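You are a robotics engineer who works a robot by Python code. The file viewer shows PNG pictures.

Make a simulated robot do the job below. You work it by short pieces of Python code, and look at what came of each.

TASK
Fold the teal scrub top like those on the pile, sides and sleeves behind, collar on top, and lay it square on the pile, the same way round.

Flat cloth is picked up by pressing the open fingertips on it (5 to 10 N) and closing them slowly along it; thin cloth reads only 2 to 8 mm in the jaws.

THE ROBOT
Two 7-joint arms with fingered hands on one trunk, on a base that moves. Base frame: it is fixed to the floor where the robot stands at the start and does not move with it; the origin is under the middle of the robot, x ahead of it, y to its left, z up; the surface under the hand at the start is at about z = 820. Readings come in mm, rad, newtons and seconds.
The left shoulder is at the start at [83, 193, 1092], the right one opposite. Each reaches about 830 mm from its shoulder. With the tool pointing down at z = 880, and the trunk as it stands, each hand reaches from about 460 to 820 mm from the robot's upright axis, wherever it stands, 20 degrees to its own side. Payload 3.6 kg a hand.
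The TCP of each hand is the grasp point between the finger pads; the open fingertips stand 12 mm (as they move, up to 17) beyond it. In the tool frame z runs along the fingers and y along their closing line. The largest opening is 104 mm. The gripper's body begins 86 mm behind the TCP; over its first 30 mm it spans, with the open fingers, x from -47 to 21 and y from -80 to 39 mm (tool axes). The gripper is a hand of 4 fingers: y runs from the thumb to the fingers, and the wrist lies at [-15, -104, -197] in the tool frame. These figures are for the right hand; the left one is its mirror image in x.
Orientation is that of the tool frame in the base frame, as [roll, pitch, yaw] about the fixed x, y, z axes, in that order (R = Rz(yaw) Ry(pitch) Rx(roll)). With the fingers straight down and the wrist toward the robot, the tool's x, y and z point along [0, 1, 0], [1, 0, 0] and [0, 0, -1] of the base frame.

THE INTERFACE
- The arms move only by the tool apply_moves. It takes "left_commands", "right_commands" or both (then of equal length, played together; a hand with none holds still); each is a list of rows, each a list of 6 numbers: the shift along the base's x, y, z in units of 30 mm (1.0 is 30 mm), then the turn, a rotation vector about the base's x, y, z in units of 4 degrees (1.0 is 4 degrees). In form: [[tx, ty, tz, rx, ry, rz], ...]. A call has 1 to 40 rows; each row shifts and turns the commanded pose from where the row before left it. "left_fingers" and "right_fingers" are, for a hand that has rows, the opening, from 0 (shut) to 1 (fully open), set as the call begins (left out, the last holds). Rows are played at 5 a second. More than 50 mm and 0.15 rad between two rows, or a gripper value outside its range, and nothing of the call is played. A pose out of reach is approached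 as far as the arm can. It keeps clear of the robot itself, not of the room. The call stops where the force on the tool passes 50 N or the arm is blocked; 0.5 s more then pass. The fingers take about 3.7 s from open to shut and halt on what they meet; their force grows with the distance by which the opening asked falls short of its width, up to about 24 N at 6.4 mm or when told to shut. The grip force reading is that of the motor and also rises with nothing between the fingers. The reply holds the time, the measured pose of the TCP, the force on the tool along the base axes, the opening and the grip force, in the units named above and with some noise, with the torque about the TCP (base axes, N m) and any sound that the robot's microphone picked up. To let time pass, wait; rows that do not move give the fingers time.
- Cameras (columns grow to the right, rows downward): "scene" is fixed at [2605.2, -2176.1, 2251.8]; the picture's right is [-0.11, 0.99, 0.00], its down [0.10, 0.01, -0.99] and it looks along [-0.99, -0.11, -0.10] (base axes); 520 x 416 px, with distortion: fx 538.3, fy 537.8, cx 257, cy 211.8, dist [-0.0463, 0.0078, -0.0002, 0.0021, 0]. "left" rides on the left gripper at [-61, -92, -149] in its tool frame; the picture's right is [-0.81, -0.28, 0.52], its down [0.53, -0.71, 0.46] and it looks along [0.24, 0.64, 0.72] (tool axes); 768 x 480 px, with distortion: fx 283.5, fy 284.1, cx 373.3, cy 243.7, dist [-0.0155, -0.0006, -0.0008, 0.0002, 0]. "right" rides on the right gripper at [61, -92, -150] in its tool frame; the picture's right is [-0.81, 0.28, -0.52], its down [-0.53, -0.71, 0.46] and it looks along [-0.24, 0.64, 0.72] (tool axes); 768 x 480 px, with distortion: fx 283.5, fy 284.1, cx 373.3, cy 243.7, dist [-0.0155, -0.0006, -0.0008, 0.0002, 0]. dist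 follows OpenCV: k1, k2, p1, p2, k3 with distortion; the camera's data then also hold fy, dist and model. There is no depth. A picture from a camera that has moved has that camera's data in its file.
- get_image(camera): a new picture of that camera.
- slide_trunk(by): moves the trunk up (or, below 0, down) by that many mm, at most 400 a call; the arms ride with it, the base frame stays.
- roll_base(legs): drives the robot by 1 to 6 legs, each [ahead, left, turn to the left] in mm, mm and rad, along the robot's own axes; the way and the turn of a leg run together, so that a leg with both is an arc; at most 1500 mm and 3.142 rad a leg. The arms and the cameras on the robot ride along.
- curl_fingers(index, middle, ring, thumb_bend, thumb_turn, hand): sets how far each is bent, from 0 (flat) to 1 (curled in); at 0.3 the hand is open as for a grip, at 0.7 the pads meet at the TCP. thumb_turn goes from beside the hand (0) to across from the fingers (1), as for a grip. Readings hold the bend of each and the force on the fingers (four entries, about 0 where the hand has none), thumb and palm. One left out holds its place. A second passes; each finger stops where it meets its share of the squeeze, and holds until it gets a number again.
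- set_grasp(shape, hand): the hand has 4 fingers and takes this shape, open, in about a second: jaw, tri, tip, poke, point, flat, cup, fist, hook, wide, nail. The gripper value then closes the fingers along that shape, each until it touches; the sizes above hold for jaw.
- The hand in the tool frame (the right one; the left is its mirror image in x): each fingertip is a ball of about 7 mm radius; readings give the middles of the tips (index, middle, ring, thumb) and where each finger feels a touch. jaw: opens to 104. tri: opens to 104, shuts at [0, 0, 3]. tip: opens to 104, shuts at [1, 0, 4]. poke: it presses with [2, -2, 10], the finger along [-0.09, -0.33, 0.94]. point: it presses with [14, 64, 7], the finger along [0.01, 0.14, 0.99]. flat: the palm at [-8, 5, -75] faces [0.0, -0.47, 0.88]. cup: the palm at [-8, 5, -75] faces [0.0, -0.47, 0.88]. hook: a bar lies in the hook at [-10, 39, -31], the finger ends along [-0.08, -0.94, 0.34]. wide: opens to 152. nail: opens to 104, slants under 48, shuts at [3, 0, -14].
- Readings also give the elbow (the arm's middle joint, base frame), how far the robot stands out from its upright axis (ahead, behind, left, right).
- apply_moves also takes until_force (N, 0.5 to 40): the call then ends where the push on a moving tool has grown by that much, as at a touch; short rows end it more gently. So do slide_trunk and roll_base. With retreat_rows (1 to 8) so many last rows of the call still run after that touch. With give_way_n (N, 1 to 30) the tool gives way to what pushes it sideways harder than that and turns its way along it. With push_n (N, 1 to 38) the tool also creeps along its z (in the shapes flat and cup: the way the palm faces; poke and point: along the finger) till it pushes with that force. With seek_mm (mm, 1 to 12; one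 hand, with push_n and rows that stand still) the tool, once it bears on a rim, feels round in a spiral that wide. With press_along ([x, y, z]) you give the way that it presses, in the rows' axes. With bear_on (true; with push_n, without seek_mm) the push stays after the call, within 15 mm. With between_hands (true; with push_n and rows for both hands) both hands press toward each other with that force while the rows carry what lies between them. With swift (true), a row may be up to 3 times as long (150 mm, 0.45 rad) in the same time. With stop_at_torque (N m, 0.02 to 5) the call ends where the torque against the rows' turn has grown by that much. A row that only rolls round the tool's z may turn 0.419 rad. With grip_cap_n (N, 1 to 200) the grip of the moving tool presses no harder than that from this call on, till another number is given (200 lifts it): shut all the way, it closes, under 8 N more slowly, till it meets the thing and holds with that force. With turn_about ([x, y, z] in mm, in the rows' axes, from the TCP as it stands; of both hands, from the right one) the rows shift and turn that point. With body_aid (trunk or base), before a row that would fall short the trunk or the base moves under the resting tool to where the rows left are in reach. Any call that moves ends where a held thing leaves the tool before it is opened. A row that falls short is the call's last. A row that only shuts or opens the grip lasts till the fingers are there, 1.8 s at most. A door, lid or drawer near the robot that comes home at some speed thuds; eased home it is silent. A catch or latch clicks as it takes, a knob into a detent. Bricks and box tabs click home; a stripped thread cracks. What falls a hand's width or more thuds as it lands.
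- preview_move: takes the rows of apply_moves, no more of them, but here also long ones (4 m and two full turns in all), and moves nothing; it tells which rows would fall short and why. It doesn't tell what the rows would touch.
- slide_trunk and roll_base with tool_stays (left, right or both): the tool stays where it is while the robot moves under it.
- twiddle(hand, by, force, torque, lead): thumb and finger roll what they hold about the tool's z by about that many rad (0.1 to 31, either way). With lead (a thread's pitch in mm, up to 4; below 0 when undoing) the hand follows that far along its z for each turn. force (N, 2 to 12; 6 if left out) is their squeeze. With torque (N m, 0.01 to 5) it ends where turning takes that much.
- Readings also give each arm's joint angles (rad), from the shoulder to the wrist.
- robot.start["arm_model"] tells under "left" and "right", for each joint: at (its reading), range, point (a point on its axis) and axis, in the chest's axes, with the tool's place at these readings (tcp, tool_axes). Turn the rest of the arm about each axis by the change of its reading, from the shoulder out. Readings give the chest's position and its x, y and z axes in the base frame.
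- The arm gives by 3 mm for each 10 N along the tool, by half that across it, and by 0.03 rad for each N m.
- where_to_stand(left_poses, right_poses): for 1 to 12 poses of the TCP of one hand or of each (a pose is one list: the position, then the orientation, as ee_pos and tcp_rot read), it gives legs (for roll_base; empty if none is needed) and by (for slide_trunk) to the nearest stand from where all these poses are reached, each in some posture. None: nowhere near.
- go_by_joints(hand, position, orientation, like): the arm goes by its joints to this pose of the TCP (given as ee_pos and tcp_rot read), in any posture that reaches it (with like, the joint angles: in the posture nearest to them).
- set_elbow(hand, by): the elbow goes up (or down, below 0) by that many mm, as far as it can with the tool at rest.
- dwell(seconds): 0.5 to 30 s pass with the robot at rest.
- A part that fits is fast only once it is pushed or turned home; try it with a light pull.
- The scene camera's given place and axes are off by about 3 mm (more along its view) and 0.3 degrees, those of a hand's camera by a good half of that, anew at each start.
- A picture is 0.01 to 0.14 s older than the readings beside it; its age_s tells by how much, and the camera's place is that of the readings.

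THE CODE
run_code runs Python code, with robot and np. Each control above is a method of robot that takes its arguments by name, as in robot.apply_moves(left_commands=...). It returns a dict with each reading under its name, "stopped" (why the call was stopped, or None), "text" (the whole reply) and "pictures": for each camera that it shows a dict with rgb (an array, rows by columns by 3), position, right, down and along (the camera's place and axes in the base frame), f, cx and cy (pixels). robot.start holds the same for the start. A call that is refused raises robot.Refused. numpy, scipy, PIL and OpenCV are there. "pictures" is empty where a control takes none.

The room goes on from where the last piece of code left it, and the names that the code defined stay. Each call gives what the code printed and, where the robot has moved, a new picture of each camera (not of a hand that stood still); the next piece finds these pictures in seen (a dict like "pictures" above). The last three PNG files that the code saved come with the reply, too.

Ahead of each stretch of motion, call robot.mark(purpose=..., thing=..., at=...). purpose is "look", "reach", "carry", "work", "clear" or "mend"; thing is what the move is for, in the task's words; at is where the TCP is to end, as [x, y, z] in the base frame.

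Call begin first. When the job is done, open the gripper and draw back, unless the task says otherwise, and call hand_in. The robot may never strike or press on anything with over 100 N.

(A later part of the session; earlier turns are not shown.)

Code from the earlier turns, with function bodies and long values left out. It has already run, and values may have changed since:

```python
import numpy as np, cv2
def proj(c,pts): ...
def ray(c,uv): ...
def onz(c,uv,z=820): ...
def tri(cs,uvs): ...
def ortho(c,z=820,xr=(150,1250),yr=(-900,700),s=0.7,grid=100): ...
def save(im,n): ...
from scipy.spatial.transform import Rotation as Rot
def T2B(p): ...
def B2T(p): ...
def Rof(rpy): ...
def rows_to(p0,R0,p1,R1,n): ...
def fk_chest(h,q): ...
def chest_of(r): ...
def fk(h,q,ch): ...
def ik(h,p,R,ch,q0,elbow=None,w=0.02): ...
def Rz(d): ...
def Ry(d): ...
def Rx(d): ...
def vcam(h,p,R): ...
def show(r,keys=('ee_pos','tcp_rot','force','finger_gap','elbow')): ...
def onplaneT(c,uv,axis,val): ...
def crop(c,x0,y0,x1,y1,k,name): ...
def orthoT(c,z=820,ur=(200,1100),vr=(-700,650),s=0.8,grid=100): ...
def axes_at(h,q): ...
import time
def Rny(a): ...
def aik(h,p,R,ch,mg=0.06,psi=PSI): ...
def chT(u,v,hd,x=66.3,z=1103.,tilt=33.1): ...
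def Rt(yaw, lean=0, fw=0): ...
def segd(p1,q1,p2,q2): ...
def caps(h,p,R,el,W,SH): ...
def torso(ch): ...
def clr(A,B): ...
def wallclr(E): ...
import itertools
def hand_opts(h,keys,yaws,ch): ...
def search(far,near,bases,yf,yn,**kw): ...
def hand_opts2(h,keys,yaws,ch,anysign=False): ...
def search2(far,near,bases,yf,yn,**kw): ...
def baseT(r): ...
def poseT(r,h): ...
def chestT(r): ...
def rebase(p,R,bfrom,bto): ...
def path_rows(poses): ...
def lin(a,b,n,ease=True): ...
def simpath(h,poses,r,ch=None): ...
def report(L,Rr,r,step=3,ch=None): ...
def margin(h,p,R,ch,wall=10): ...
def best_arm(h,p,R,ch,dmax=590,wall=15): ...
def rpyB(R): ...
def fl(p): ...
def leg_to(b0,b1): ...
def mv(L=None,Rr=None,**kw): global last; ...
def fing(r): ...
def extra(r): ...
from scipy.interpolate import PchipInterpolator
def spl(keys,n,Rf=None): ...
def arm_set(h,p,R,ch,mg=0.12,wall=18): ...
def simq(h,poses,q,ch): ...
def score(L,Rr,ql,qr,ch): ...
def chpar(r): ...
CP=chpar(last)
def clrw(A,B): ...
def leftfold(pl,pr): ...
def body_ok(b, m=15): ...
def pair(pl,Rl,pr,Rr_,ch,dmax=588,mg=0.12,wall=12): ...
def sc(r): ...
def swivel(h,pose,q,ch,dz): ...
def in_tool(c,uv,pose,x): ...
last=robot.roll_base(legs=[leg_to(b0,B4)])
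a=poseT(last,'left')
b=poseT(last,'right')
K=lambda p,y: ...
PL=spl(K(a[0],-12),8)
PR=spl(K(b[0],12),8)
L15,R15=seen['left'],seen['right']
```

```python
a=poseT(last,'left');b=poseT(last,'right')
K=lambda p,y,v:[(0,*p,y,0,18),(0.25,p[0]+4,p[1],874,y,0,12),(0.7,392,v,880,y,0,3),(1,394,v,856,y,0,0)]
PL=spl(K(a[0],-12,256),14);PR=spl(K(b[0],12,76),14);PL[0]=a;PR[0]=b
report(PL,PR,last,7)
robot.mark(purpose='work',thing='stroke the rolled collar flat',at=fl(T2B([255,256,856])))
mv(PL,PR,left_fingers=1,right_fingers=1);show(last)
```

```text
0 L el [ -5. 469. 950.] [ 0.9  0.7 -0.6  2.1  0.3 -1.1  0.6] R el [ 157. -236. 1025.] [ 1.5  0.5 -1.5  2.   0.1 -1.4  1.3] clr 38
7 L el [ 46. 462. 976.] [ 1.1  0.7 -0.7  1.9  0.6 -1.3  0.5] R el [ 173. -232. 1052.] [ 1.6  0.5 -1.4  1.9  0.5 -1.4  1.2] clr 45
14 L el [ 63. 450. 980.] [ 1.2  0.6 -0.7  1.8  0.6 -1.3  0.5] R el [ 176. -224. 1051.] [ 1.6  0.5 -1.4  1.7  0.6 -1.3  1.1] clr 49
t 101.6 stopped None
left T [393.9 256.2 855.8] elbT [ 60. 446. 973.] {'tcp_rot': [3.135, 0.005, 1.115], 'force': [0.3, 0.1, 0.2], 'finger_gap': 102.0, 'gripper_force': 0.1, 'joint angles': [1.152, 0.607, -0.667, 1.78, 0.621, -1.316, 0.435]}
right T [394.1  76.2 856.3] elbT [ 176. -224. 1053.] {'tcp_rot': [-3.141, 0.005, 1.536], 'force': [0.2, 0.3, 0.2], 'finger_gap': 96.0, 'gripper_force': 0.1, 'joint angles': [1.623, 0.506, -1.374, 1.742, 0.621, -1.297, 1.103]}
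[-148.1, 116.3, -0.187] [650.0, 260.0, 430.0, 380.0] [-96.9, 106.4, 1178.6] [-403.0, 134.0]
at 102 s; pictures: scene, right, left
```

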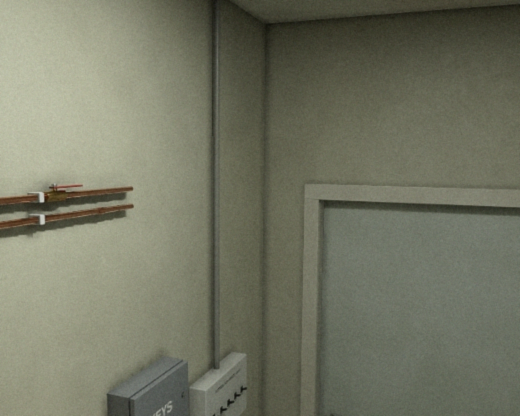

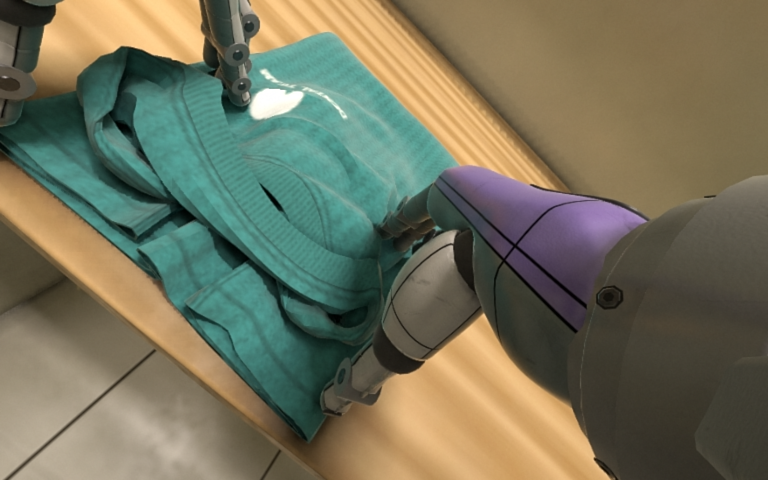

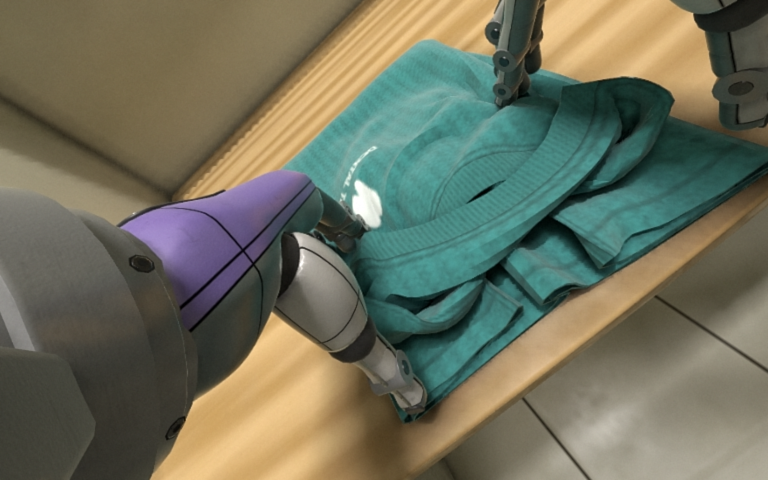

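```python
L16,R16=seen['left'],seen['right']
b0=baseT(last)
last=robot.roll_base(legs=[leg_to(b0,b0+[-95,0,0])]);show(last);print(baseT(last))
```

```text
t 109.8 stopped None
left T [299.5 255.5 856.2] elbT [-34. 445. 973.] {'tcp_rot': [3.133, 0.005, 1.113], 'force': [0.1, -0.1, 0.0], 'finger_gap': 102.0, 'gripper_force': 0.0, 'joint angles': [1.152, 0.607, -0.667, 1.78, 0.621, -1.316, 0.435]}
right T [299.3  75.3 856.5] elbT [  82. -224. 1053.] {'tcp_rot': [3.142, 0.005, 1.534], 'force': [0.0, 0.5, 0.2], 'finger_gap': 96.0, 'gripper_force': 0.1, 'joint angles': [1.623, 0.506, -1.374, 1.744, 0.621, -1.295, 1.103]}
[-240.1, 138.4, -0.193] [650.0, 260.0, 430.0, 380.0] [-189.0, 129.3, 1178.6] [-402.0, 134.0]
[-266.44999423   76.20348138    2.94191455]
at 110 s; pictures: scene, right, left
```

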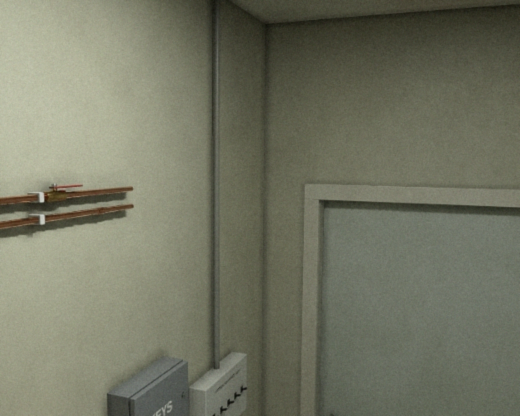

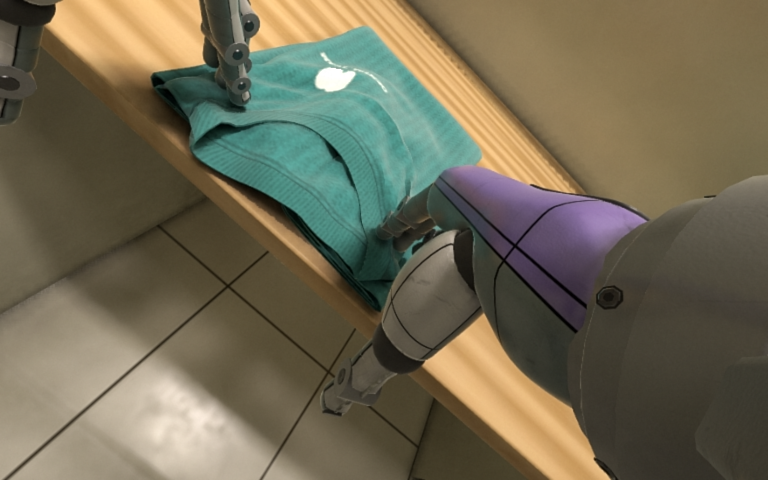

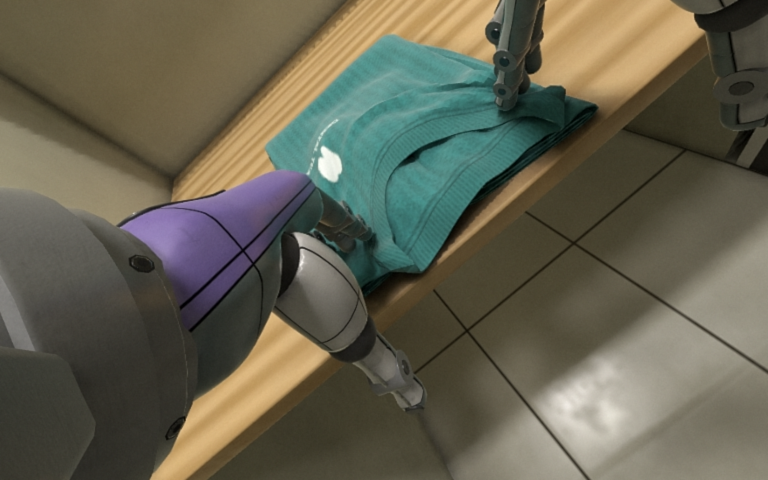

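```python
L17,R17=seen['left'],seen['right']
crop(R17,130,10,500,330,3,'z.png');crop(L17,250,20,620,310,3,'z2.png')
save(np.hstack([orthoT(L17,842,ur=(240,700),vr=(-30,370),s=1.5,grid=50),orthoT(R17,842,ur=(240,700),vr=(-30,370),s=1.5,grid=50)]),'ol.png')
```

```text
at 110 s; pictures: z.png, z2.png, ol.png
```

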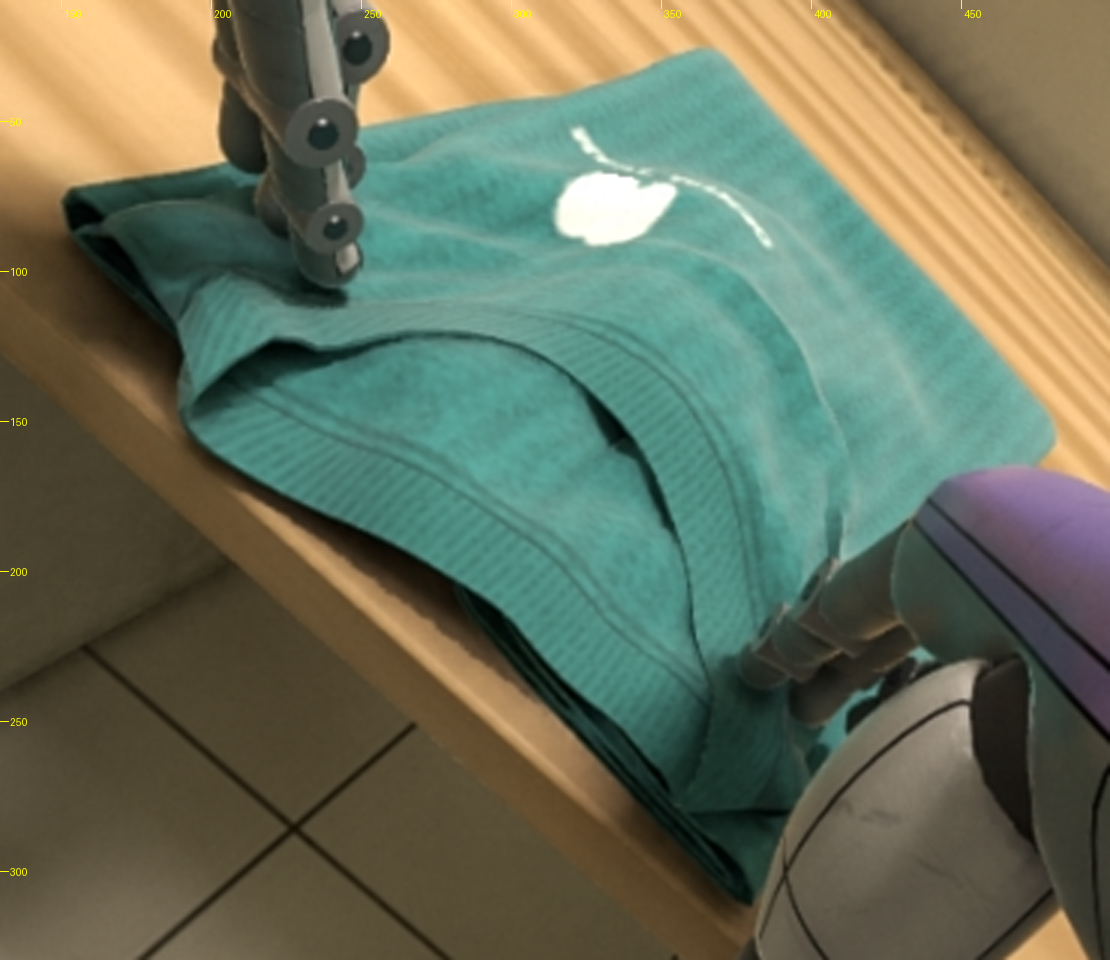

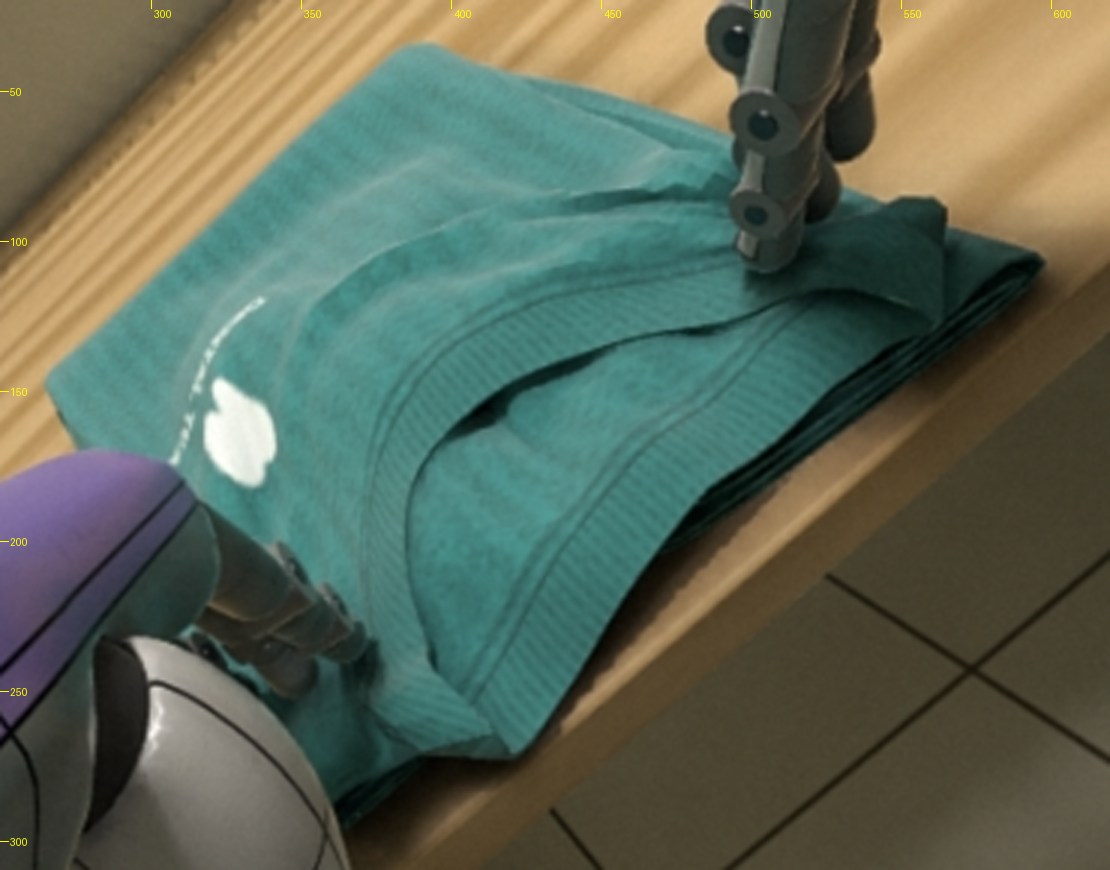

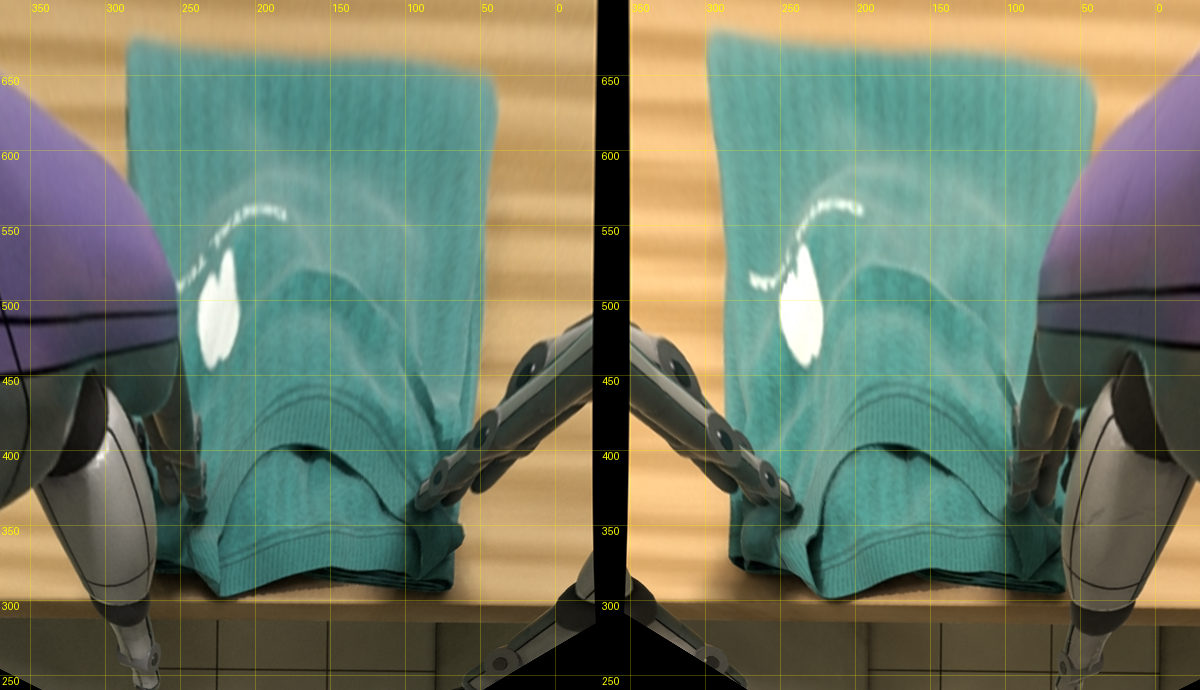

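```python
CPm=dict(x=41,z=1303,tilt=19.4);CPh=dict(x=49,z=1242,tilt=23.7)
t=time.time()
for cp in (CP,CPh,CPm):
  for yl,yr in((90,90),(80,110),(70,110),(60,120)):
    res=[]
    for b in itertools.product((-50,0,50,100,150),(-320,-270,-220,-170,-120),(40,50,60,70,80,90)):
        if not body_ok(np.array(b,float)): continue
        r=pair((350,72,836),Rt(yl),(352,265,836),Rt(yr),chT(*b,**cp))
        r2=r and pair((350,92,836),Rt(yl),(352,243,836),Rt(yr),chT(*b,**cp))
        if r2: res.append((min(r2['arm']+30,r2['tor'],r['ml']*150,r2['ml']*150,r['mr']*150),b,r2))
    print('pick',cp['z'],yl,yr)
    for x in sorted(res,key=lambda x:-x[0])[:3]:print('  ',x)
print(time.time()-t)
```

```text
pick 1180.3 90 90
   (40.5, (100, -220, 60), {'arm': 13, 'tor': 125, 'ml': 0.32, 'mr': 0.71, 'dl': 392, 'dr': 419, 'el': [170.0, 183.0, 1169.0], 'er': [550.0, -81.0, 1079.0]})
   (39.0, (100, -270, 70), {'arm': 12, 'tor': 144, 'ml': 0.3, 'mr': 0.77, 'dl': 432, 'dr': 431, 'el': [104.0, 132.0, 1131.0], 'er': [545.0, -85.0, 1079.0]})
   (38, (150, -270, 60), {'arm': 8, 'tor': 137, 'ml': 0.39, 'mr': 0.69, 'dl': 357, 'dr': 462, 'el': [169.0, 166.0, 1189.0], 'er': [551.0, -82.0, 1065.0]})
pick 1180.3 80 110
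   (40, (0, -270, 60), {'arm': 10, 'tor': 177, 'ml': 0.32, 'mr': 0.92, 'dl': 478, 'dr': 512, 'el': [63.0, 122.0, 1082.0], 'er': [454.0, -127.0, 1098.0]})
   (40, (50, -320, 60), {'arm': 10, 'tor': 183, 'ml': 0.48, 'mr': 0.7, 'dl': 446, 'dr': 541, 'el': [72.0, 112.0, 1131.0], 'er': [458.0, -129.0, 1087.0]})
   (40, (50, -320, 70), {'arm': 10, 'tor': 185, 'ml': 0.34, 'mr': 0.98, 'dl': 478, 'dr': 507, 'el': [38.0, 68.0, 1052.0], 'er': [489.0, -119.0, 1098.0]})
pick 1180.3 70 110
   (37, (-50, -120, 40), {'arm': 7, 'tor': 151, 'ml': 0.3, 'mr': 0.89, 'dl': 446, 'dr': 479, 'el': [154.0, 229.0, 1131.0], 'er': [419.0, -135.0, 1082.0]})
   (37, (0, -320, 60), {'arm': 7, 'tor': 201, 'ml': 0.46, 'mr': 0.73, 'dl': 478, 'dr': 557, 'el': [28.0, 91.0, 1067.0], 'er': [415.0, -132.0, 1099.0]})
   (37, (0, -270, 50), {'arm': 7, 'tor': 185, 'ml': 0.47, 'mr': 0.63, 'dl': 432, 'dr': 546, 'el': [82.0, 163.0, 1131.0], 'er': [419.0, -134.0, 1088.0]})
pick 1180.3 60 120
   (34, (-50, -270, 60), {'arm': 4, 'tor': 186, 'ml': 0.31, 'mr': 0.9, 'dl': 499, 'dr': 549, 'el': [14.0, 109.0, 1056.0], 'er': [400.0, -122.0, 1099.0]})
   (34, (-50, -220, 50), {'arm': 4, 'tor': 181, 'ml': 0.43, 'mr': 0.79, 'dl': 458, 'dr': 541, 'el': [61.0, 181.0, 1097.0], 'er': [402.0, -122.0, 1099.0]})
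   (34, (-50, -170, 40), {'arm': 4, 'tor': 165, 'ml': 0.47, 'mr': 0.68, 'dl': 425, 'dr': 534, 'el': [126.0, 222.0, 1149.0], 'er': [395.0, -124.0, 1087.0]})
pick 1242 90 90
   (42.00000000000001, (100, -270, 70), {'arm': 13, 'tor': 176, 'ml': 0.32, 'mr': 0.92, 'dl': 460, 'dr': 462, 'el': [85.0, 110.0, 1111.0], 'er': [527.0, -90.0, 1112.0]})
   (42, (150, -270, 60), {'arm': 12, 'tor': 172, 'ml': 0.4, 'mr': 0.65, 'dl': 390, 'dr': 490, 'el': [152.0, 161.0, 1175.0], 'er': [532.0, -90.0, 1100.0]})
   (41, (100, -220, 60), {'arm': 11, 'tor': 159, 'ml': 0.33, 'mr': 0.86, 'dl': 423, 'dr': 449, 'el': [153.0, 175.0, 1158.0], 'er': [528.0, -94.0, 1095.0]})
pick 1242 80 110
   (40, (0, -270, 60), {'arm': 10, 'tor': 182, 'ml': 0.32, 'mr': 0.84, 'dl': 504, 'dr': 539, 'el': [43.0, 80.0, 1064.0], 'er': [430.0, -122.0, 1129.0]})
   (40, (50, -320, 70), {'arm': 10, 'tor': 181, 'ml': 0.32, 'mr': 0.91, 'dl': 504, 'dr': 534, 'el': [32.0, 32.0, 1064.0], 'er': [465.0, -116.0, 1129.0]})
   (40, (50, -270, 60), {'arm': 10, 'tor': 191, 'ml': 0.42, 'mr': 0.81, 'dl': 460, 'dr': 522, 'el': [80.0, 130.0, 1127.0], 'er': [471.0, -119.0, 1116.0]})
pick 1242 70 110
   (37, (-50, -120, 40), {'arm': 7, 'tor': 181, 'ml': 0.31, 'mr': 0.83, 'dl': 473, 'dr': 507, 'el': [134.0, 217.0, 1127.0], 'er': [399.0, -128.0, 1115.0]})
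   (37, (0, -270, 60), {'arm': 7, 'tor': 189, 'ml': 0.38, 'mr': 0.84, 'dl': 491, 'dr': 539, 'el': [31.0, 98.0, 1073.0], 'er': [430.0, -122.0, 1129.0]})
   (37, (0, -220, 50), {'arm': 7, 'tor': 192, 'ml': 0.44, 'mr': 0.74, 'dl': 454, 'dr': 529, 'el': [98.0, 176.0, 1142.0], 'er': [429.0, -126.0, 1117.0]})
pick 1242 60 120
   (34, (-50, -220, 50), {'arm': 4, 'tor': 195, 'ml': 0.43, 'mr': 0.69, 'dl': 486, 'dr': 567, 'el': [33.0, 147.0, 1072.0], 'er': [371.0, -112.0, 1121.0]})
   (34, (-50, -170, 40), {'arm': 4, 'tor': 197, 'ml': 0.48, 'mr': 0.59, 'dl': 454, 'dr': 560, 'el': [109.0, 212.0, 1142.0], 'er': [368.0, -112.0, 1120.0]})
   (34, (-50, -170, 50), {'arm': 4, 'tor': 180, 'ml': 0.34, 'mr': 0.89, 'dl': 483, 'dr': 528, 'el': [46.0, 170.0, 1058.0], 'er': [406.0, -113.0, 1128.0]})
pick 1303 90 90
   (45, (150, -220, 60), {'arm': 15, 'tor': 153, 'ml': 0.37, 'mr': 0.72, 'dl': 420, 'dr': 482, 'el': [172.0, 174.0, 1183.0], 'er': [531.0, -85.0, 1117.0]})
   (43, (100, -270, 70), {'arm': 13, 'tor': 168, 'ml': 0.35, 'mr': 0.9, 'dl': 494, 'dr': 498, 'el': [61.0, 59.0, 1095.0], 'er': [502.0, -92.0, 1145.0]})
   (40, (100, -220, 60), {'arm': 10, 'tor': 175, 'ml': 0.35, 'mr': 0.8, 'dl': 459, 'dr': 486, 'el': [131.0, 152.0, 1156.0], 'er': [504.0, -97.0, 1131.0]})
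pick 1303 80 110
   (40, (0, -170, 50), {'arm': 10, 'tor': 173, 'ml': 0.31, 'mr': 0.82, 'dl': 501, 'dr': 524, 'el': [96.0, 158.0, 1120.0], 'er': [427.0, -115.0, 1147.0]})
   (40, (50, -270, 60), {'arm': 10, 'tor': 186, 'ml': 0.44, 'mr': 0.7, 'dl': 495, 'dr': 556, 'el': [53.0, 85.0, 1107.0], 'er': [437.0, -113.0, 1150.0]})
   (40, (50, -220, 50), {'arm': 10, 'tor': 193, 'ml': 0.45, 'mr': 0.62, 'dl': 461, 'dr': 545, 'el': [130.0, 165.0, 1170.0], 'er': [438.0, -117.0, 1139.0]})
pick 1303 70 110
   (37, (0, -220, 50), {'arm': 7, 'tor': 192, 'ml': 0.47, 'mr': 0.63, 'dl': 489, 'dr': 563, 'el': [63.0, 142.0, 1118.0], 'er': [394.0, -115.0, 1150.0]})
   (37, (0, -220, 60), {'arm': 7, 'tor': 160, 'ml': 0.29, 'mr': 0.91, 'dl': 515, 'dr': 532, 'el': [32.0, 93.0, 1090.0], 'er': [431.0, -110.0, 1158.0]})
   (37, (0, -170, 40), {'arm': 7, 'tor': 195, 'ml': 0.45, 'mr': 0.55, 'dl': 461, 'dr': 554, 'el': [142.0, 200.0, 1170.0], 'er': [389.0, -119.0, 1141.0]})
pick 1303 60 120
   (34, (-50, -170, 50), {'arm': 4, 'tor': 164, 'ml': 0.31, 'mr': 0.77, 'dl': 516, 'dr': 561, 'el': [32.0, 139.0, 1091.0], 'er': [371.0, -101.0, 1150.0]})
   (34, (-50, -120, 40), {'arm': 4, 'tor': 179, 'ml': 0.4, 'mr': 0.68, 'dl': 493, 'dr': 556, 'el': [82.0, 202.0, 1107.0], 'er': [365.0, -100.0, 1150.0]})
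   (34, (0, -220, 60), {'arm': 4, 'tor': 167, 'ml': 0.35, 'mr': 0.88, 'dl': 504, 'dr': 546, 'el': [16.0, 104.0, 1087.0], 'er': [426.0, -101.0, 1158.0]})
3.184101104736328
at 110 s; pictures: none, as the robot has not moved
```

```python
def dirv(y): return np.array([np.cos(np.radians(y)),np.sin(np.radians(y)),0])
for cp in (CP,CPm):
  for yl,yr in((65,140),(55,140),(65,155),(50,165)):
    res=[]
    pl1=np.array([345,90,836.]);pr1=np.array([350,250,836.]);pl0=pl1-20*dirv(yl);pr0=pr1+20*dirv(yr)
    for b in itertools.product((-50,0,50,100,150),(-320,-270,-220,-170,-120),(40,50,60,70,80)):
        if not body_ok(np.array(b,float)): continue
        r=pair(pl0,Rt(yl),pr0,Rt(yr),chT(*b,**cp))
        r2=r and pair(pl1,Rt(yl),pr1,Rt(yr),chT(*b,**cp))
        if r2: res.append((round(min(r2['arm']+30,r2['tor'],r['ml']*150,r2['ml']*150,r['mr']*150)),b,r2))
    print('pick',cp['z'],yl,yr)
    for x in sorted(res,key=lambda x:-x[0])[:3]:print('  ',x)
    res=[]
    for b in itertools.product((150,200,250,280),(-300,-250,-200,-150,-100),(-45,-30,-15,0)):
        if not body_ok(np.array(b,float),m=-40): continue
        r=pair((800,-345,888),Rt(yl-170),(797,-505,888),Rt(yr-170),chT(*b,**cp))
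        if r: res.append((round(min(r['arm']+30,r['tor'],r['ml']*150,r['mr']*150)),b,r))
    print(' final')
    for x in sorted(res,key=lambda x:-x[0])[:3]:print('  ',x)
```

```text
pick 1180.3 65 140
   (61, (0, -270, 60), {'arm': 31, 'tor': 181, 'ml': 0.43, 'mr': 0.75, 'dl': 453, 'dr': 566, 'el': [37.0, 140.0, 1081.0], 'er': [421.0, -87.0, 1099.0]})
   (61, (0, -220, 50), {'arm': 31, 'tor': 158, 'ml': 0.46, 'mr': 0.65, 'dl': 413, 'dr': 557, 'el': [107.0, 196.0, 1150.0], 'er': [425.0, -89.0, 1089.0]})
   (61, (0, -170, 40), {'arm': 31, 'tor': 146, 'ml': 0.43, 'mr': 0.55, 'dl': 381, 'dr': 549, 'el': [171.0, 229.0, 1170.0], 'er': [424.0, -90.0, 1088.0]})
 final
   (76, (200, -150, -30), {'arm': 46, 'tor': 222, 'ml': 0.85, 'mr': 0.57, 'dl': 539, 'dr': 549, 'el': [671.0, -18.0, 1126.0], 'er': [416.0, -526.0, 1084.0]})
   (76, (200, -100, -30), {'arm': 46, 'tor': 225, 'ml': 0.83, 'mr': 0.63, 'dl': 562, 'dr': 561, 'el': [667.0, -21.0, 1126.0], 'er': [414.0, -494.0, 1126.0]})
   (76, (250, -150, -30), {'arm': 46, 'tor': 225, 'ml': 0.97, 'mr': 0.57, 'dl': 495, 'dr': 501, 'el': [719.0, 11.0, 1126.0], 'er': [426.0, -524.0, 1009.0]})
pick 1180.3 55 140
   (60, (0, -270, 60), {'arm': 30, 'tor': 191, 'ml': 0.48, 'mr': 0.75, 'dl': 442, 'dr': 566, 'el': [13.0, 141.0, 1047.0], 'er': [421.0, -87.0, 1099.0]})
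   (60, (0, -220, 50), {'arm': 30, 'tor': 169, 'ml': 0.48, 'mr': 0.65, 'dl': 400, 'dr': 557, 'el': [79.0, 212.0, 1114.0], 'er': [425.0, -89.0, 1089.0]})
   (60, (0, -220, 60), {'arm': 30, 'tor': 167, 'ml': 0.41, 'mr': 0.94, 'dl': 431, 'dr': 523, 'el': [39.0, 181.0, 1062.0], 'er': [461.0, -87.0, 1098.0]})
 final
   (75, (200, -150, -30), {'arm': 45, 'tor': 222, 'ml': 0.76, 'mr': 0.57, 'dl': 557, 'dr': 549, 'el': [670.0, -40.0, 1126.0], 'er': [416.0, -526.0, 1084.0]})
   (75, (200, -100, -30), {'arm': 45, 'tor': 225, 'ml': 0.71, 'mr': 0.63, 'dl': 580, 'dr': 561, 'el': [661.0, -48.0, 1126.0], 'er': [414.0, -494.0, 1126.0]})
   (75, (250, -150, -30), {'arm': 45, 'tor': 225, 'ml': 0.85, 'mr': 0.57, 'dl': 513, 'dr': 501, 'el': [721.0, -5.0, 1126.0], 'er': [426.0, -524.0, 1009.0]})
pick 1180.3 65 155
   (72, (50, -270, 60), {'arm': 54, 'tor': 168, 'ml': 0.48, 'mr': 0.64, 'dl': 407, 'dr': 574, 'el': [62.0, 165.0, 1114.0], 'er': [443.0, -62.0, 1099.0]})
   (70, (100, -320, 70), {'arm': 54, 'tor': 184, 'ml': 0.48, 'mr': 0.72, 'dl': 413, 'dr': 571, 'el': [16.0, 100.0, 1060.0], 'er': [475.0, -62.0, 1099.0]})
   (69, (100, -270, 70), {'arm': 54, 'tor': 148, 'ml': 0.46, 'mr': 0.91, 'dl': 394, 'dr': 525, 'el': [48.0, 152.0, 1096.0], 'er': [525.0, -53.0, 1098.0]})
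 final
   (100, (200, -100, -30), {'arm': 70, 'tor': 231, 'ml': 0.83, 'mr': 0.67, 'dl': 562, 'dr': 563, 'el': [667.0, -21.0, 1126.0], 'er': [406.0, -503.0, 1126.0]})
   (100, (250, -100, -30), {'arm': 70, 'tor': 246, 'ml': 0.96, 'mr': 0.79, 'dl': 519, 'dr': 517, 'el': [720.0, 12.0, 1126.0], 'er': [406.0, -523.0, 1049.0]})
   (93, (250, -150, -30), {'arm': 70, 'tor': 226, 'ml': 0.97, 'mr': 0.62, 'dl': 495, 'dr': 501, 'el': [719.0, 11.0, 1126.0], 'er': [418.0, -524.0, 999.0]})
pick 1180.3 50 165
   (70, (50, -270, 70), {'arm': 69, 'tor': 172, 'ml': 0.47, 'mr': 0.76, 'dl': 425, 'dr': 558, 'el': [-3.0, 125.0, 1028.0], 'er': [466.0, -44.0, 1099.0]})
   (70, (100, -320, 80), {'arm': 69, 'tor': 183, 'ml': 0.47, 'mr': 0.78, 'dl': 437, 'dr': 557, 'el': [-20.0, 61.0, 1030.0], 'er': [493.0, -42.0, 1099.0]})
   (70, (100, -270, 70), {'arm': 69, 'tor': 155, 'ml': 0.48, 'mr': 0.81, 'dl': 382, 'dr': 542, 'el': [1.0, 135.0, 1021.0], 'er': [510.0, -39.0, 1099.0]})
 final
   (103, (250, -100, -30), {'arm': 73, 'tor': 248, 'ml': 0.79, 'mr': 0.8, 'dl': 547, 'dr': 524, 'el': [718.0, -16.0, 1126.0], 'er': [404.0, -526.0, 1052.0]})
   (90, (250, -150, -30), {'arm': 73, 'tor': 224, 'ml': 0.81, 'mr': 0.6, 'dl': 522, 'dr': 506, 'el': [721.0, -14.0, 1126.0], 'er': [417.0, -519.0, 993.0]})
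   (87, (200, -150, -30), {'arm': 73, 'tor': 224, 'ml': 0.73, 'mr': 0.58, 'dl': 566, 'dr': 553, 'el': [669.0, -53.0, 1126.0], 'er': [404.0, -527.0, 1058.0]})
pick 1303 65 140
   (61, (50, -220, 60), {'arm': 31, 'tor': 162, 'ml': 0.45, 'mr': 0.73, 'dl': 463, 'dr': 563, 'el': [21.0, 110.0, 1065.0], 'er': [445.0, -70.0, 1151.0]})
   (61, (100, -270, 70), {'arm': 31, 'tor': 171, 'ml': 0.52, 'mr': 0.8, 'dl': 461, 'dr': 559, 'el': [8.0, 64.0, 1076.0], 'er': [482.0, -63.0, 1159.0]})
   (61, (100, -220, 60), {'arm': 31, 'tor': 165, 'ml': 0.45, 'mr': 0.71, 'dl': 424, 'dr': 548, 'el': [59.0, 162.0, 1111.0], 'er': [490.0, -66.0, 1149.0]})
 final
   (76, (250, -250, -15), {'arm': 46, 'tor': 168, 'ml': 0.81, 'mr': 0.51, 'dl': 554, 'dr': 489, 'el': [650.0, -56.0, 1186.0], 'er': [418.0, -517.0, 1035.0]})
   (76, (250, -200, -15), {'arm': 46, 'tor': 206, 'ml': 0.66, 'mr': 0.71, 'dl': 571, 'dr': 493, 'el': [647.0, -55.0, 1178.0], 'er': [417.0, -525.0, 1056.0]})
   (76, (250, -150, -30), {'arm': 46, 'tor': 225, 'ml': 0.92, 'mr': 0.64, 'dl': 544, 'dr': 550, 'el': [691.0, -22.0, 1186.0], 'er': [431.0, -528.0, 1176.0]})
pick 1303 55 140
   (60, (0, -170, 50), {'arm': 30, 'tor': 169, 'ml': 0.47, 'mr': 0.64, 'dl': 464, 'dr': 574, 'el': [34.0, 171.0, 1077.0], 'er': [397.0, -66.0, 1152.0]})
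   (60, (0, -120, 40), {'arm': 30, 'tor': 174, 'ml': 0.45, 'mr': 0.56, 'dl': 442, 'dr': 567, 'el': [141.0, 240.0, 1155.0], 'er': [391.0, -69.0, 1143.0]})
   (60, (50, -270, 70), {'arm': 30, 'tor': 173, 'ml': 0.41, 'mr': 0.78, 'dl': 492, 'dr': 574, 'el': [-9.0, 58.0, 1083.0], 'er': [436.0, -66.0, 1159.0]})
 final
   (75, (250, -250, -15), {'arm': 45, 'tor': 168, 'ml': 0.73, 'mr': 0.51, 'dl': 571, 'dr': 489, 'el': [651.0, -81.0, 1186.0], 'er': [418.0, -517.0, 1035.0]})
   (75, (250, -150, -30), {'arm': 45, 'tor': 225, 'ml': 0.82, 'mr': 0.64, 'dl': 561, 'dr': 550, 'el': [690.0, -43.0, 1186.0], 'er': [431.0, -528.0, 1176.0]})
   (75, (250, -100, -30), {'arm': 45, 'tor': 229, 'ml': 0.65, 'mr': 0.67, 'dl': 585, 'dr': 563, 'el': [677.0, -54.0, 1186.0], 'er': [425.0, -486.0, 1177.0]})
pick 1303 65 155
   (78, (100, -270, 70), {'arm': 54, 'tor': 171, 'ml': 0.52, 'mr': 0.67, 'dl': 461, 'dr': 584, 'el': [8.0, 64.0, 1076.0], 'er': [452.0, -41.0, 1159.0]})
   (68, (100, -220, 60), {'arm': 54, 'tor': 165, 'ml': 0.45, 'mr': 0.61, 'dl': 424, 'dr': 572, 'el': [59.0, 162.0, 1111.0], 'er': [466.0, -44.0, 1152.0]})
   (68, (100, -220, 70), {'arm': 54, 'tor': 141, 'ml': 0.47, 'mr': 0.91, 'dl': 447, 'dr': 542, 'el': [10.0, 83.0, 1050.0], 'er': [506.0, -36.0, 1158.0]})
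 final
   (100, (250, -100, -30), {'arm': 70, 'tor': 233, 'ml': 0.78, 'mr': 0.7, 'dl': 568, 'dr': 565, 'el': [685.0, -27.0, 1186.0], 'er': [418.0, -494.0, 1178.0]})
   (100, (280, -200, -15), {'arm': 70, 'tor': 196, 'ml': 0.74, 'mr': 0.73, 'dl': 546, 'dr': 465, 'el': [677.0, -28.0, 1175.0], 'er': [409.0, -527.0, 1036.0]})
   (99, (250, -200, -15), {'arm': 70, 'tor': 201, 'ml': 0.66, 'mr': 0.7, 'dl': 571, 'dr': 491, 'el': [647.0, -55.0, 1178.0], 'er': [407.0, -522.0, 1048.0]})
pick 1303 50 165
   (84, (100, -220, 70), {'arm': 69, 'tor': 151, 'ml': 0.56, 'mr': 0.83, 'dl': 436, 'dr': 558, 'el': [-10.0, 101.0, 1060.0], 'er': [491.0, -21.0, 1159.0]})
   (76, (100, -170, 70), {'arm': 69, 'tor': 117, 'ml': 0.51, 'mr': 0.96, 'dl': 425, 'dr': 516, 'el': [-6.0, 117.0, 1036.0], 'er': [528.0, -14.0, 1158.0]})
   (74, (50, -170, 60), {'arm': 69, 'tor': 141, 'ml': 0.5, 'mr': 0.76, 'dl': 442, 'dr': 563, 'el': [7.0, 147.0, 1049.0], 'er': [454.0, -23.0, 1159.0]})
 final
   (100, (250, -150, -30), {'arm': 73, 'tor': 226, 'ml': 0.78, 'mr': 0.67, 'dl': 570, 'dr': 555, 'el': [688.0, -56.0, 1186.0], 'er': [408.0, -528.0, 1140.0]})
   (94, (280, -200, -15), {'arm': 73, 'tor': 188, 'ml': 0.63, 'mr': 0.69, 'dl': 572, 'dr': 468, 'el': [676.0, -64.0, 1178.0], 'er': [407.0, -517.0, 1031.0]})
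   (81, (280, -250, -15), {'arm': 73, 'tor': 155, 'ml': 0.79, 'mr': 0.54, 'dl': 553, 'dr': 459, 'el': [680.0, -63.0, 1186.0], 'er': [411.0, -521.0, 1016.0]})
at 110 s; pictures: none, as the robot has not moved
```

```python
a=poseT(last,'left');b=poseT(last,'right');b0=baseT(last);ch=chestT(last)
ql0=np.array(last['left_joint angles']);qr0=np.array(last['right_joint angles'])
YL,YR=60,155
pl1=np.array([346,92,836.]);pr1=np.array([350,252,836.]);pl0=pl1-20*dirv(YL);pr0=pr1+20*dirv(YR)
KL=[(0,*a[0],-12,0,0),(0.5,280,256,855,-12,0,0),(1,268,256,915,-12,0,0)];KR=[(0,*b[0],12,0,0),(0.5,275,72,851,12,0,0),(1,262,70,915,12,0,0)]
SL=spl(KL,10);SR=spl(KR,10);SL[0]=a;SR[0]=b
s0=score(SL,SR,ql0,qr0,ch);print(s0[0])
for B5 in [(75,-255,65),(60,-260,62),(90,-280,68),(50,-240,60)]:
    hl=(pl0+[0,0,85],Rt(YL));hr=(pr0+[0,0,85],Rt(YR))
    hl0=rebase(*hl,B5,b0);hr0=rebase(*hr,B5,b0);print(B5,hl0[0].round(),hr0[0].round())
    dy=b0[2]-B5[2]
    L=spl([(0,*SL[-1][0],-12),(0.45,150,215,920,-12),(1,*hl0[0],YL+dy)],22);Rr=spl([(0,*SR[-1][0],12),(0.45,320,30,920,45),(1,*hr0[0],YR+dy)],22)
    s1=score(L,Rr,s0[1],s0[2],ch)
    if s1 is None: print('no');continue
    print('  ',s1[0],s1[1].round(2),s1[2].round(2))
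    c5=chT(*B5,**CP)
    s2=score([hl]+lin(hl,(pl0,hl[1]),4)+[(pl1,hl[1])],[hr]+lin(hr,(pr0,hr[1]),4)+[(pr1,hr[1])],s1[1],s1[2],c5);print('  ',s2 and s2[0])
```

```text
{'arm': 50, 'tor': 197, 'wall': 37, 'ml': 0.5, 'mr': 0.54, 'd': 431, 'step': 0.04}
(75, -255, 65) [147.   0. 921.] [309.  91. 921.]
   {'arm': 45, 'tor': 93, 'wall': 22, 'ml': 0.03, 'mr': 0.54, 'd': 528, 'step': 0.15} [ 1.55  0.1  -1.33  2.06  0.48 -1.96  1.45] [ 1.81  0.42 -1.28  1.2   1.78 -1.23 -0.9 ]
   {'arm': 47, 'tor': 98, 'wall': 353, 'ml': 0.03, 'mr': 0.79, 'd': 539, 'step': 0.06}
(60, -260, 62) [163.  12. 921.] [320. 111. 921.]
   {'arm': 33, 'tor': 100, 'wall': 22, 'ml': 0.03, 'mr': 0.54, 'd': 548, 'step': 0.15} [ 1.52  0.12 -1.28  2.03  0.45 -1.97  1.43] [ 1.83  0.32 -1.3   1.05  1.81 -1.26 -1.  ]
   {'arm': 36, 'tor': 107, 'wall': 353, 'ml': 0.04, 'mr': 0.68, 'd': 558, 'step': 0.06}
(90, -280, 68) [159.   3. 921.] [326.  85. 921.]
   {'arm': 51, 'tor': 100, 'wall': 22, 'ml': 0.03, 'mr': 0.54, 'd': 538, 'step': 0.11} [ 1.38  0.07 -1.17  2.04  0.32 -1.97  1.2 ] [ 1.82  0.4  -1.28  1.13  1.78 -1.22 -0.9 ]
   {'arm': 53, 'tor': 105, 'wall': 401, 'ml': 0.03, 'mr': 0.77, 'd': 548, 'step': 0.06}
(50, -240, 60) [153.   7. 921.] [307. 112. 921.]
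   {'arm': 30, 'tor': 95, 'wall': 22, 'ml': 0.03, 'mr': 0.54, 'd': 540, 'step': 0.16} [ 1.61  0.11 -1.37  2.04  0.53 -1.98  1.57] [ 1.82  0.34 -1.3   1.12  1.81 -1.26 -0.99]
   {'arm': 32, 'tor': 102, 'wall': 325, 'ml': 0.04, 'mr': 0.71, 'd': 550, 'step': 0.06}
at 110 s; pictures: none, as the robot has not moved
```

```python
def pairpose(M,phi,rot,fw,half=80,yl=None,yr=None):
    """M middle, phi direction right->left hand, rot = turn of hands since pick-up (deg), fw tilt of fingers away from the trailing cloth"""
    d=dirv(phi);M=np.array(M,float)
    T=Rot.from_rotvec(-np.radians(fw)*d).as_matrix()
    return (M+half*d,T@Rt(YL+rot)),(M-half*d,T@Rt(YR+rot))
def pairpath(keys,n):
    K=np.array(keys,float);f=PchipInterpolator(K[:,0],K[:,1:],axis=0);L=[];Rr=[]
    for x in f(np.linspace(K[0,0],K[-1,0],n+1)):
        l,r_=pairpose(x[:3],*x[3:]);L.append(l);Rr.append(r_)
    return L,Rr
def tob(L,bf,bt): return [rebase(p,R,bf,bt) for p,R in L]
B5=(75,-255,65);c5=chT(*B5,**CP);c5m=chT(*B5,**CPm)
_,ql,_,_=margin('left',pl1,Rt(YL),c5);_,qr,_,_=margin('right',pr1,Rt(YR),c5);print(ql.round(2),qr.round(2))
l,r_=pairpose((348,172,966),270,0,0)
ql=simq('left',[l],ql,c5m)[0][0];qr=simq('right',[r_],qr,c5m)[0][0]
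for fw in (15,30):
  for Mend,phiend in (((320,235),165),((330,215),175)):
    L,Rr=pairpath([(0,348,172,966,270,0,0),(0.35,348,180,1070,262,-8,fw*.3),(0.65,340,200,1150,225,-45,fw*.7),(1,*Mend,1160,phiend,phiend-270+8,fw)],30)
    s=score(L,Rr,ql,qr,c5m);print(fw,Mend,phiend,s and s[0],s and s[1].round(1),s and s[2].round(1))
    if not s: continue
    hd=65-(phiend-90);Mr=Rz(-65)@np.array([Mend[0]-75,Mend[1]+255,0]);B6=(*(np.array([400,-425,0])-Rz(hd)@Mr)[:2],hd)
    A=simq('left',L[-1:],s[1],c5m)[0];Bq=simq('right',Rr[-1:],s[2],c5m)[0]
    print('   B6',np.round(B6),'elbows',rebase(A[1],np.eye(3),B5,B6)[0].round(),rebase(Bq[1],np.eye(3),B5,B6)[0].round())
```

```text
[ 1.91  0.1  -1.89  1.92  0.67 -1.49  1.9 ] [ 1.81  0.45 -1.6   1.14  2.   -0.98 -1.09]
15 (320, 235) 165 {'arm': 49, 'tor': 115, 'wall': 306, 'ml': 0.46, 'mr': 0.46, 'd': 549, 'step': 0.19} [ 1.9  0.7 -1.3  1.6  1.8 -1.3 -1. ] [ 2.2  0.7 -1.8  2.1  0.8 -1.3  1.6]
   B6 [-137. -315.  -10.] elbows [ 246.  -17. 1300.] [ 103. -737. 1353.]
15 (330, 215) 175 {'arm': 49, 'tor': 117, 'wall': 309, 'ml': 0.46, 'mr': 0.44, 'd': 549, 'step': 0.17} [ 2.   0.7 -1.5  1.8  1.7 -1.1 -0.6] [ 2.2  0.8 -1.9  2.1  0.8 -1.1  1.5]
   B6 [ -90. -212.  -20.] elbows [ 335.   25. 1318.] [  40. -686. 1362.]
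30 (320, 235) 165 {'arm': 49, 'tor': 112, 'wall': 312, 'ml': 0.46, 'mr': 0.31, 'd': 549, 'step': 0.29} [ 2.   0.7 -1.5  1.8  1.6 -1.  -0.9] [ 1.9  0.8 -1.6  2.2  0.4 -1.4  1.7]
   B6 [-137. -315.  -10.] elbows [ 232.   10. 1322.] [  93. -753. 1286.]
30 (330, 215) 175 {'arm': 49, 'tor': 112, 'wall': 312, 'ml': 0.46, 'mr': 0.3, 'd': 549, 'step': 0.27} [ 2.1  0.7 -1.7  2.   1.5 -1.  -0.4] [ 1.9  0.9 -1.6  2.2  0.4 -1.1  1.6]
   B6 [ -90. -212.  -20.] elbows [ 327.   35. 1354.] [  18. -704. 1295.]
at 110 s; pictures: none, as the robot has not moved
```

```python
robot.mark(purpose='work',thing='stroke the shoulders flat and lift off',at=fl(T2B(SL[-1][0])))
mv(SL,SR);show(last)
```

```text
t 113.5 stopped None
left T [267.7 255.6 914.3] elbT [-32. 461. 988.] {'tcp_rot': [3.138, -0.003, 1.114], 'force': [0.3, -0.1, 0.0], 'finger_gap': 102.0, 'gripper_force': 0.1, 'joint angles': [1.192, 0.66, -0.614, 1.976, 0.688, -1.504, 0.504]}
right T [261.6  69.8 915.1] elbT [  83. -241. 1074.] {'tcp_rot': [3.142, 0.005, 1.534], 'force': [0.0, 0.2, 0.1], 'finger_gap': 96.0, 'gripper_force': 0.0, 'joint angles': [1.689, 0.567, -1.318, 1.965, 0.703, -1.475, 1.159]}
[-240.0, 138.4, -0.193] [620.0, 260.0, 450.0, 400.0] [-188.4, 129.1, 1178.1] [-402.0, 134.0]
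at 114 s; pictures: scene, right, left
```

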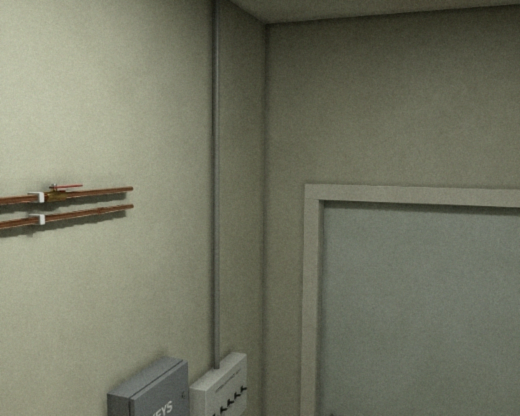

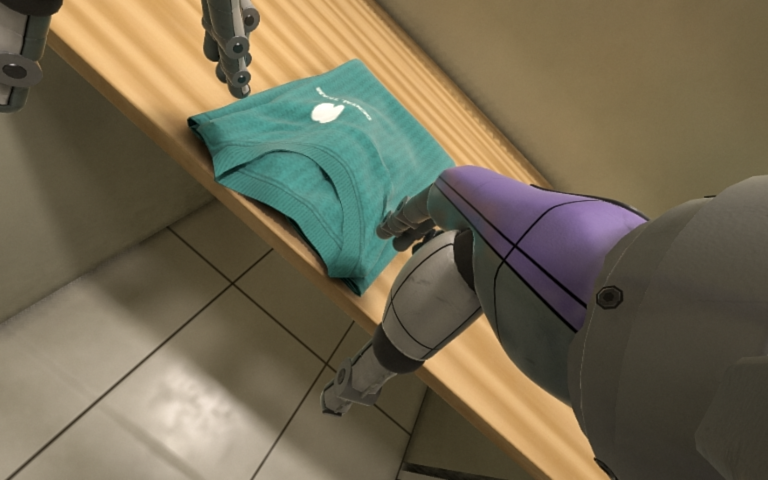

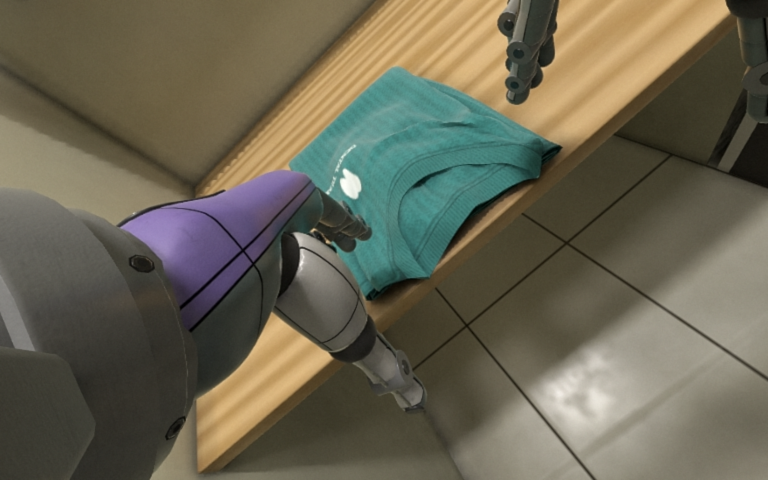

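```python
L18,R18=seen['left'],seen['right']
crop(R18,170,40,470,310,4,'z.png');crop(L18,280,50,580,320,4,'z2.png')
save(np.hstack([orthoT(L18,836,ur=(240,700),vr=(-30,370),s=1.5,grid=50),orthoT(R18,836,ur=(240,700),vr=(-30,370),s=1.5,grid=50)]),'ol.png')
```

```text
at 114 s; pictures: z.png, z2.png, ol.png
```

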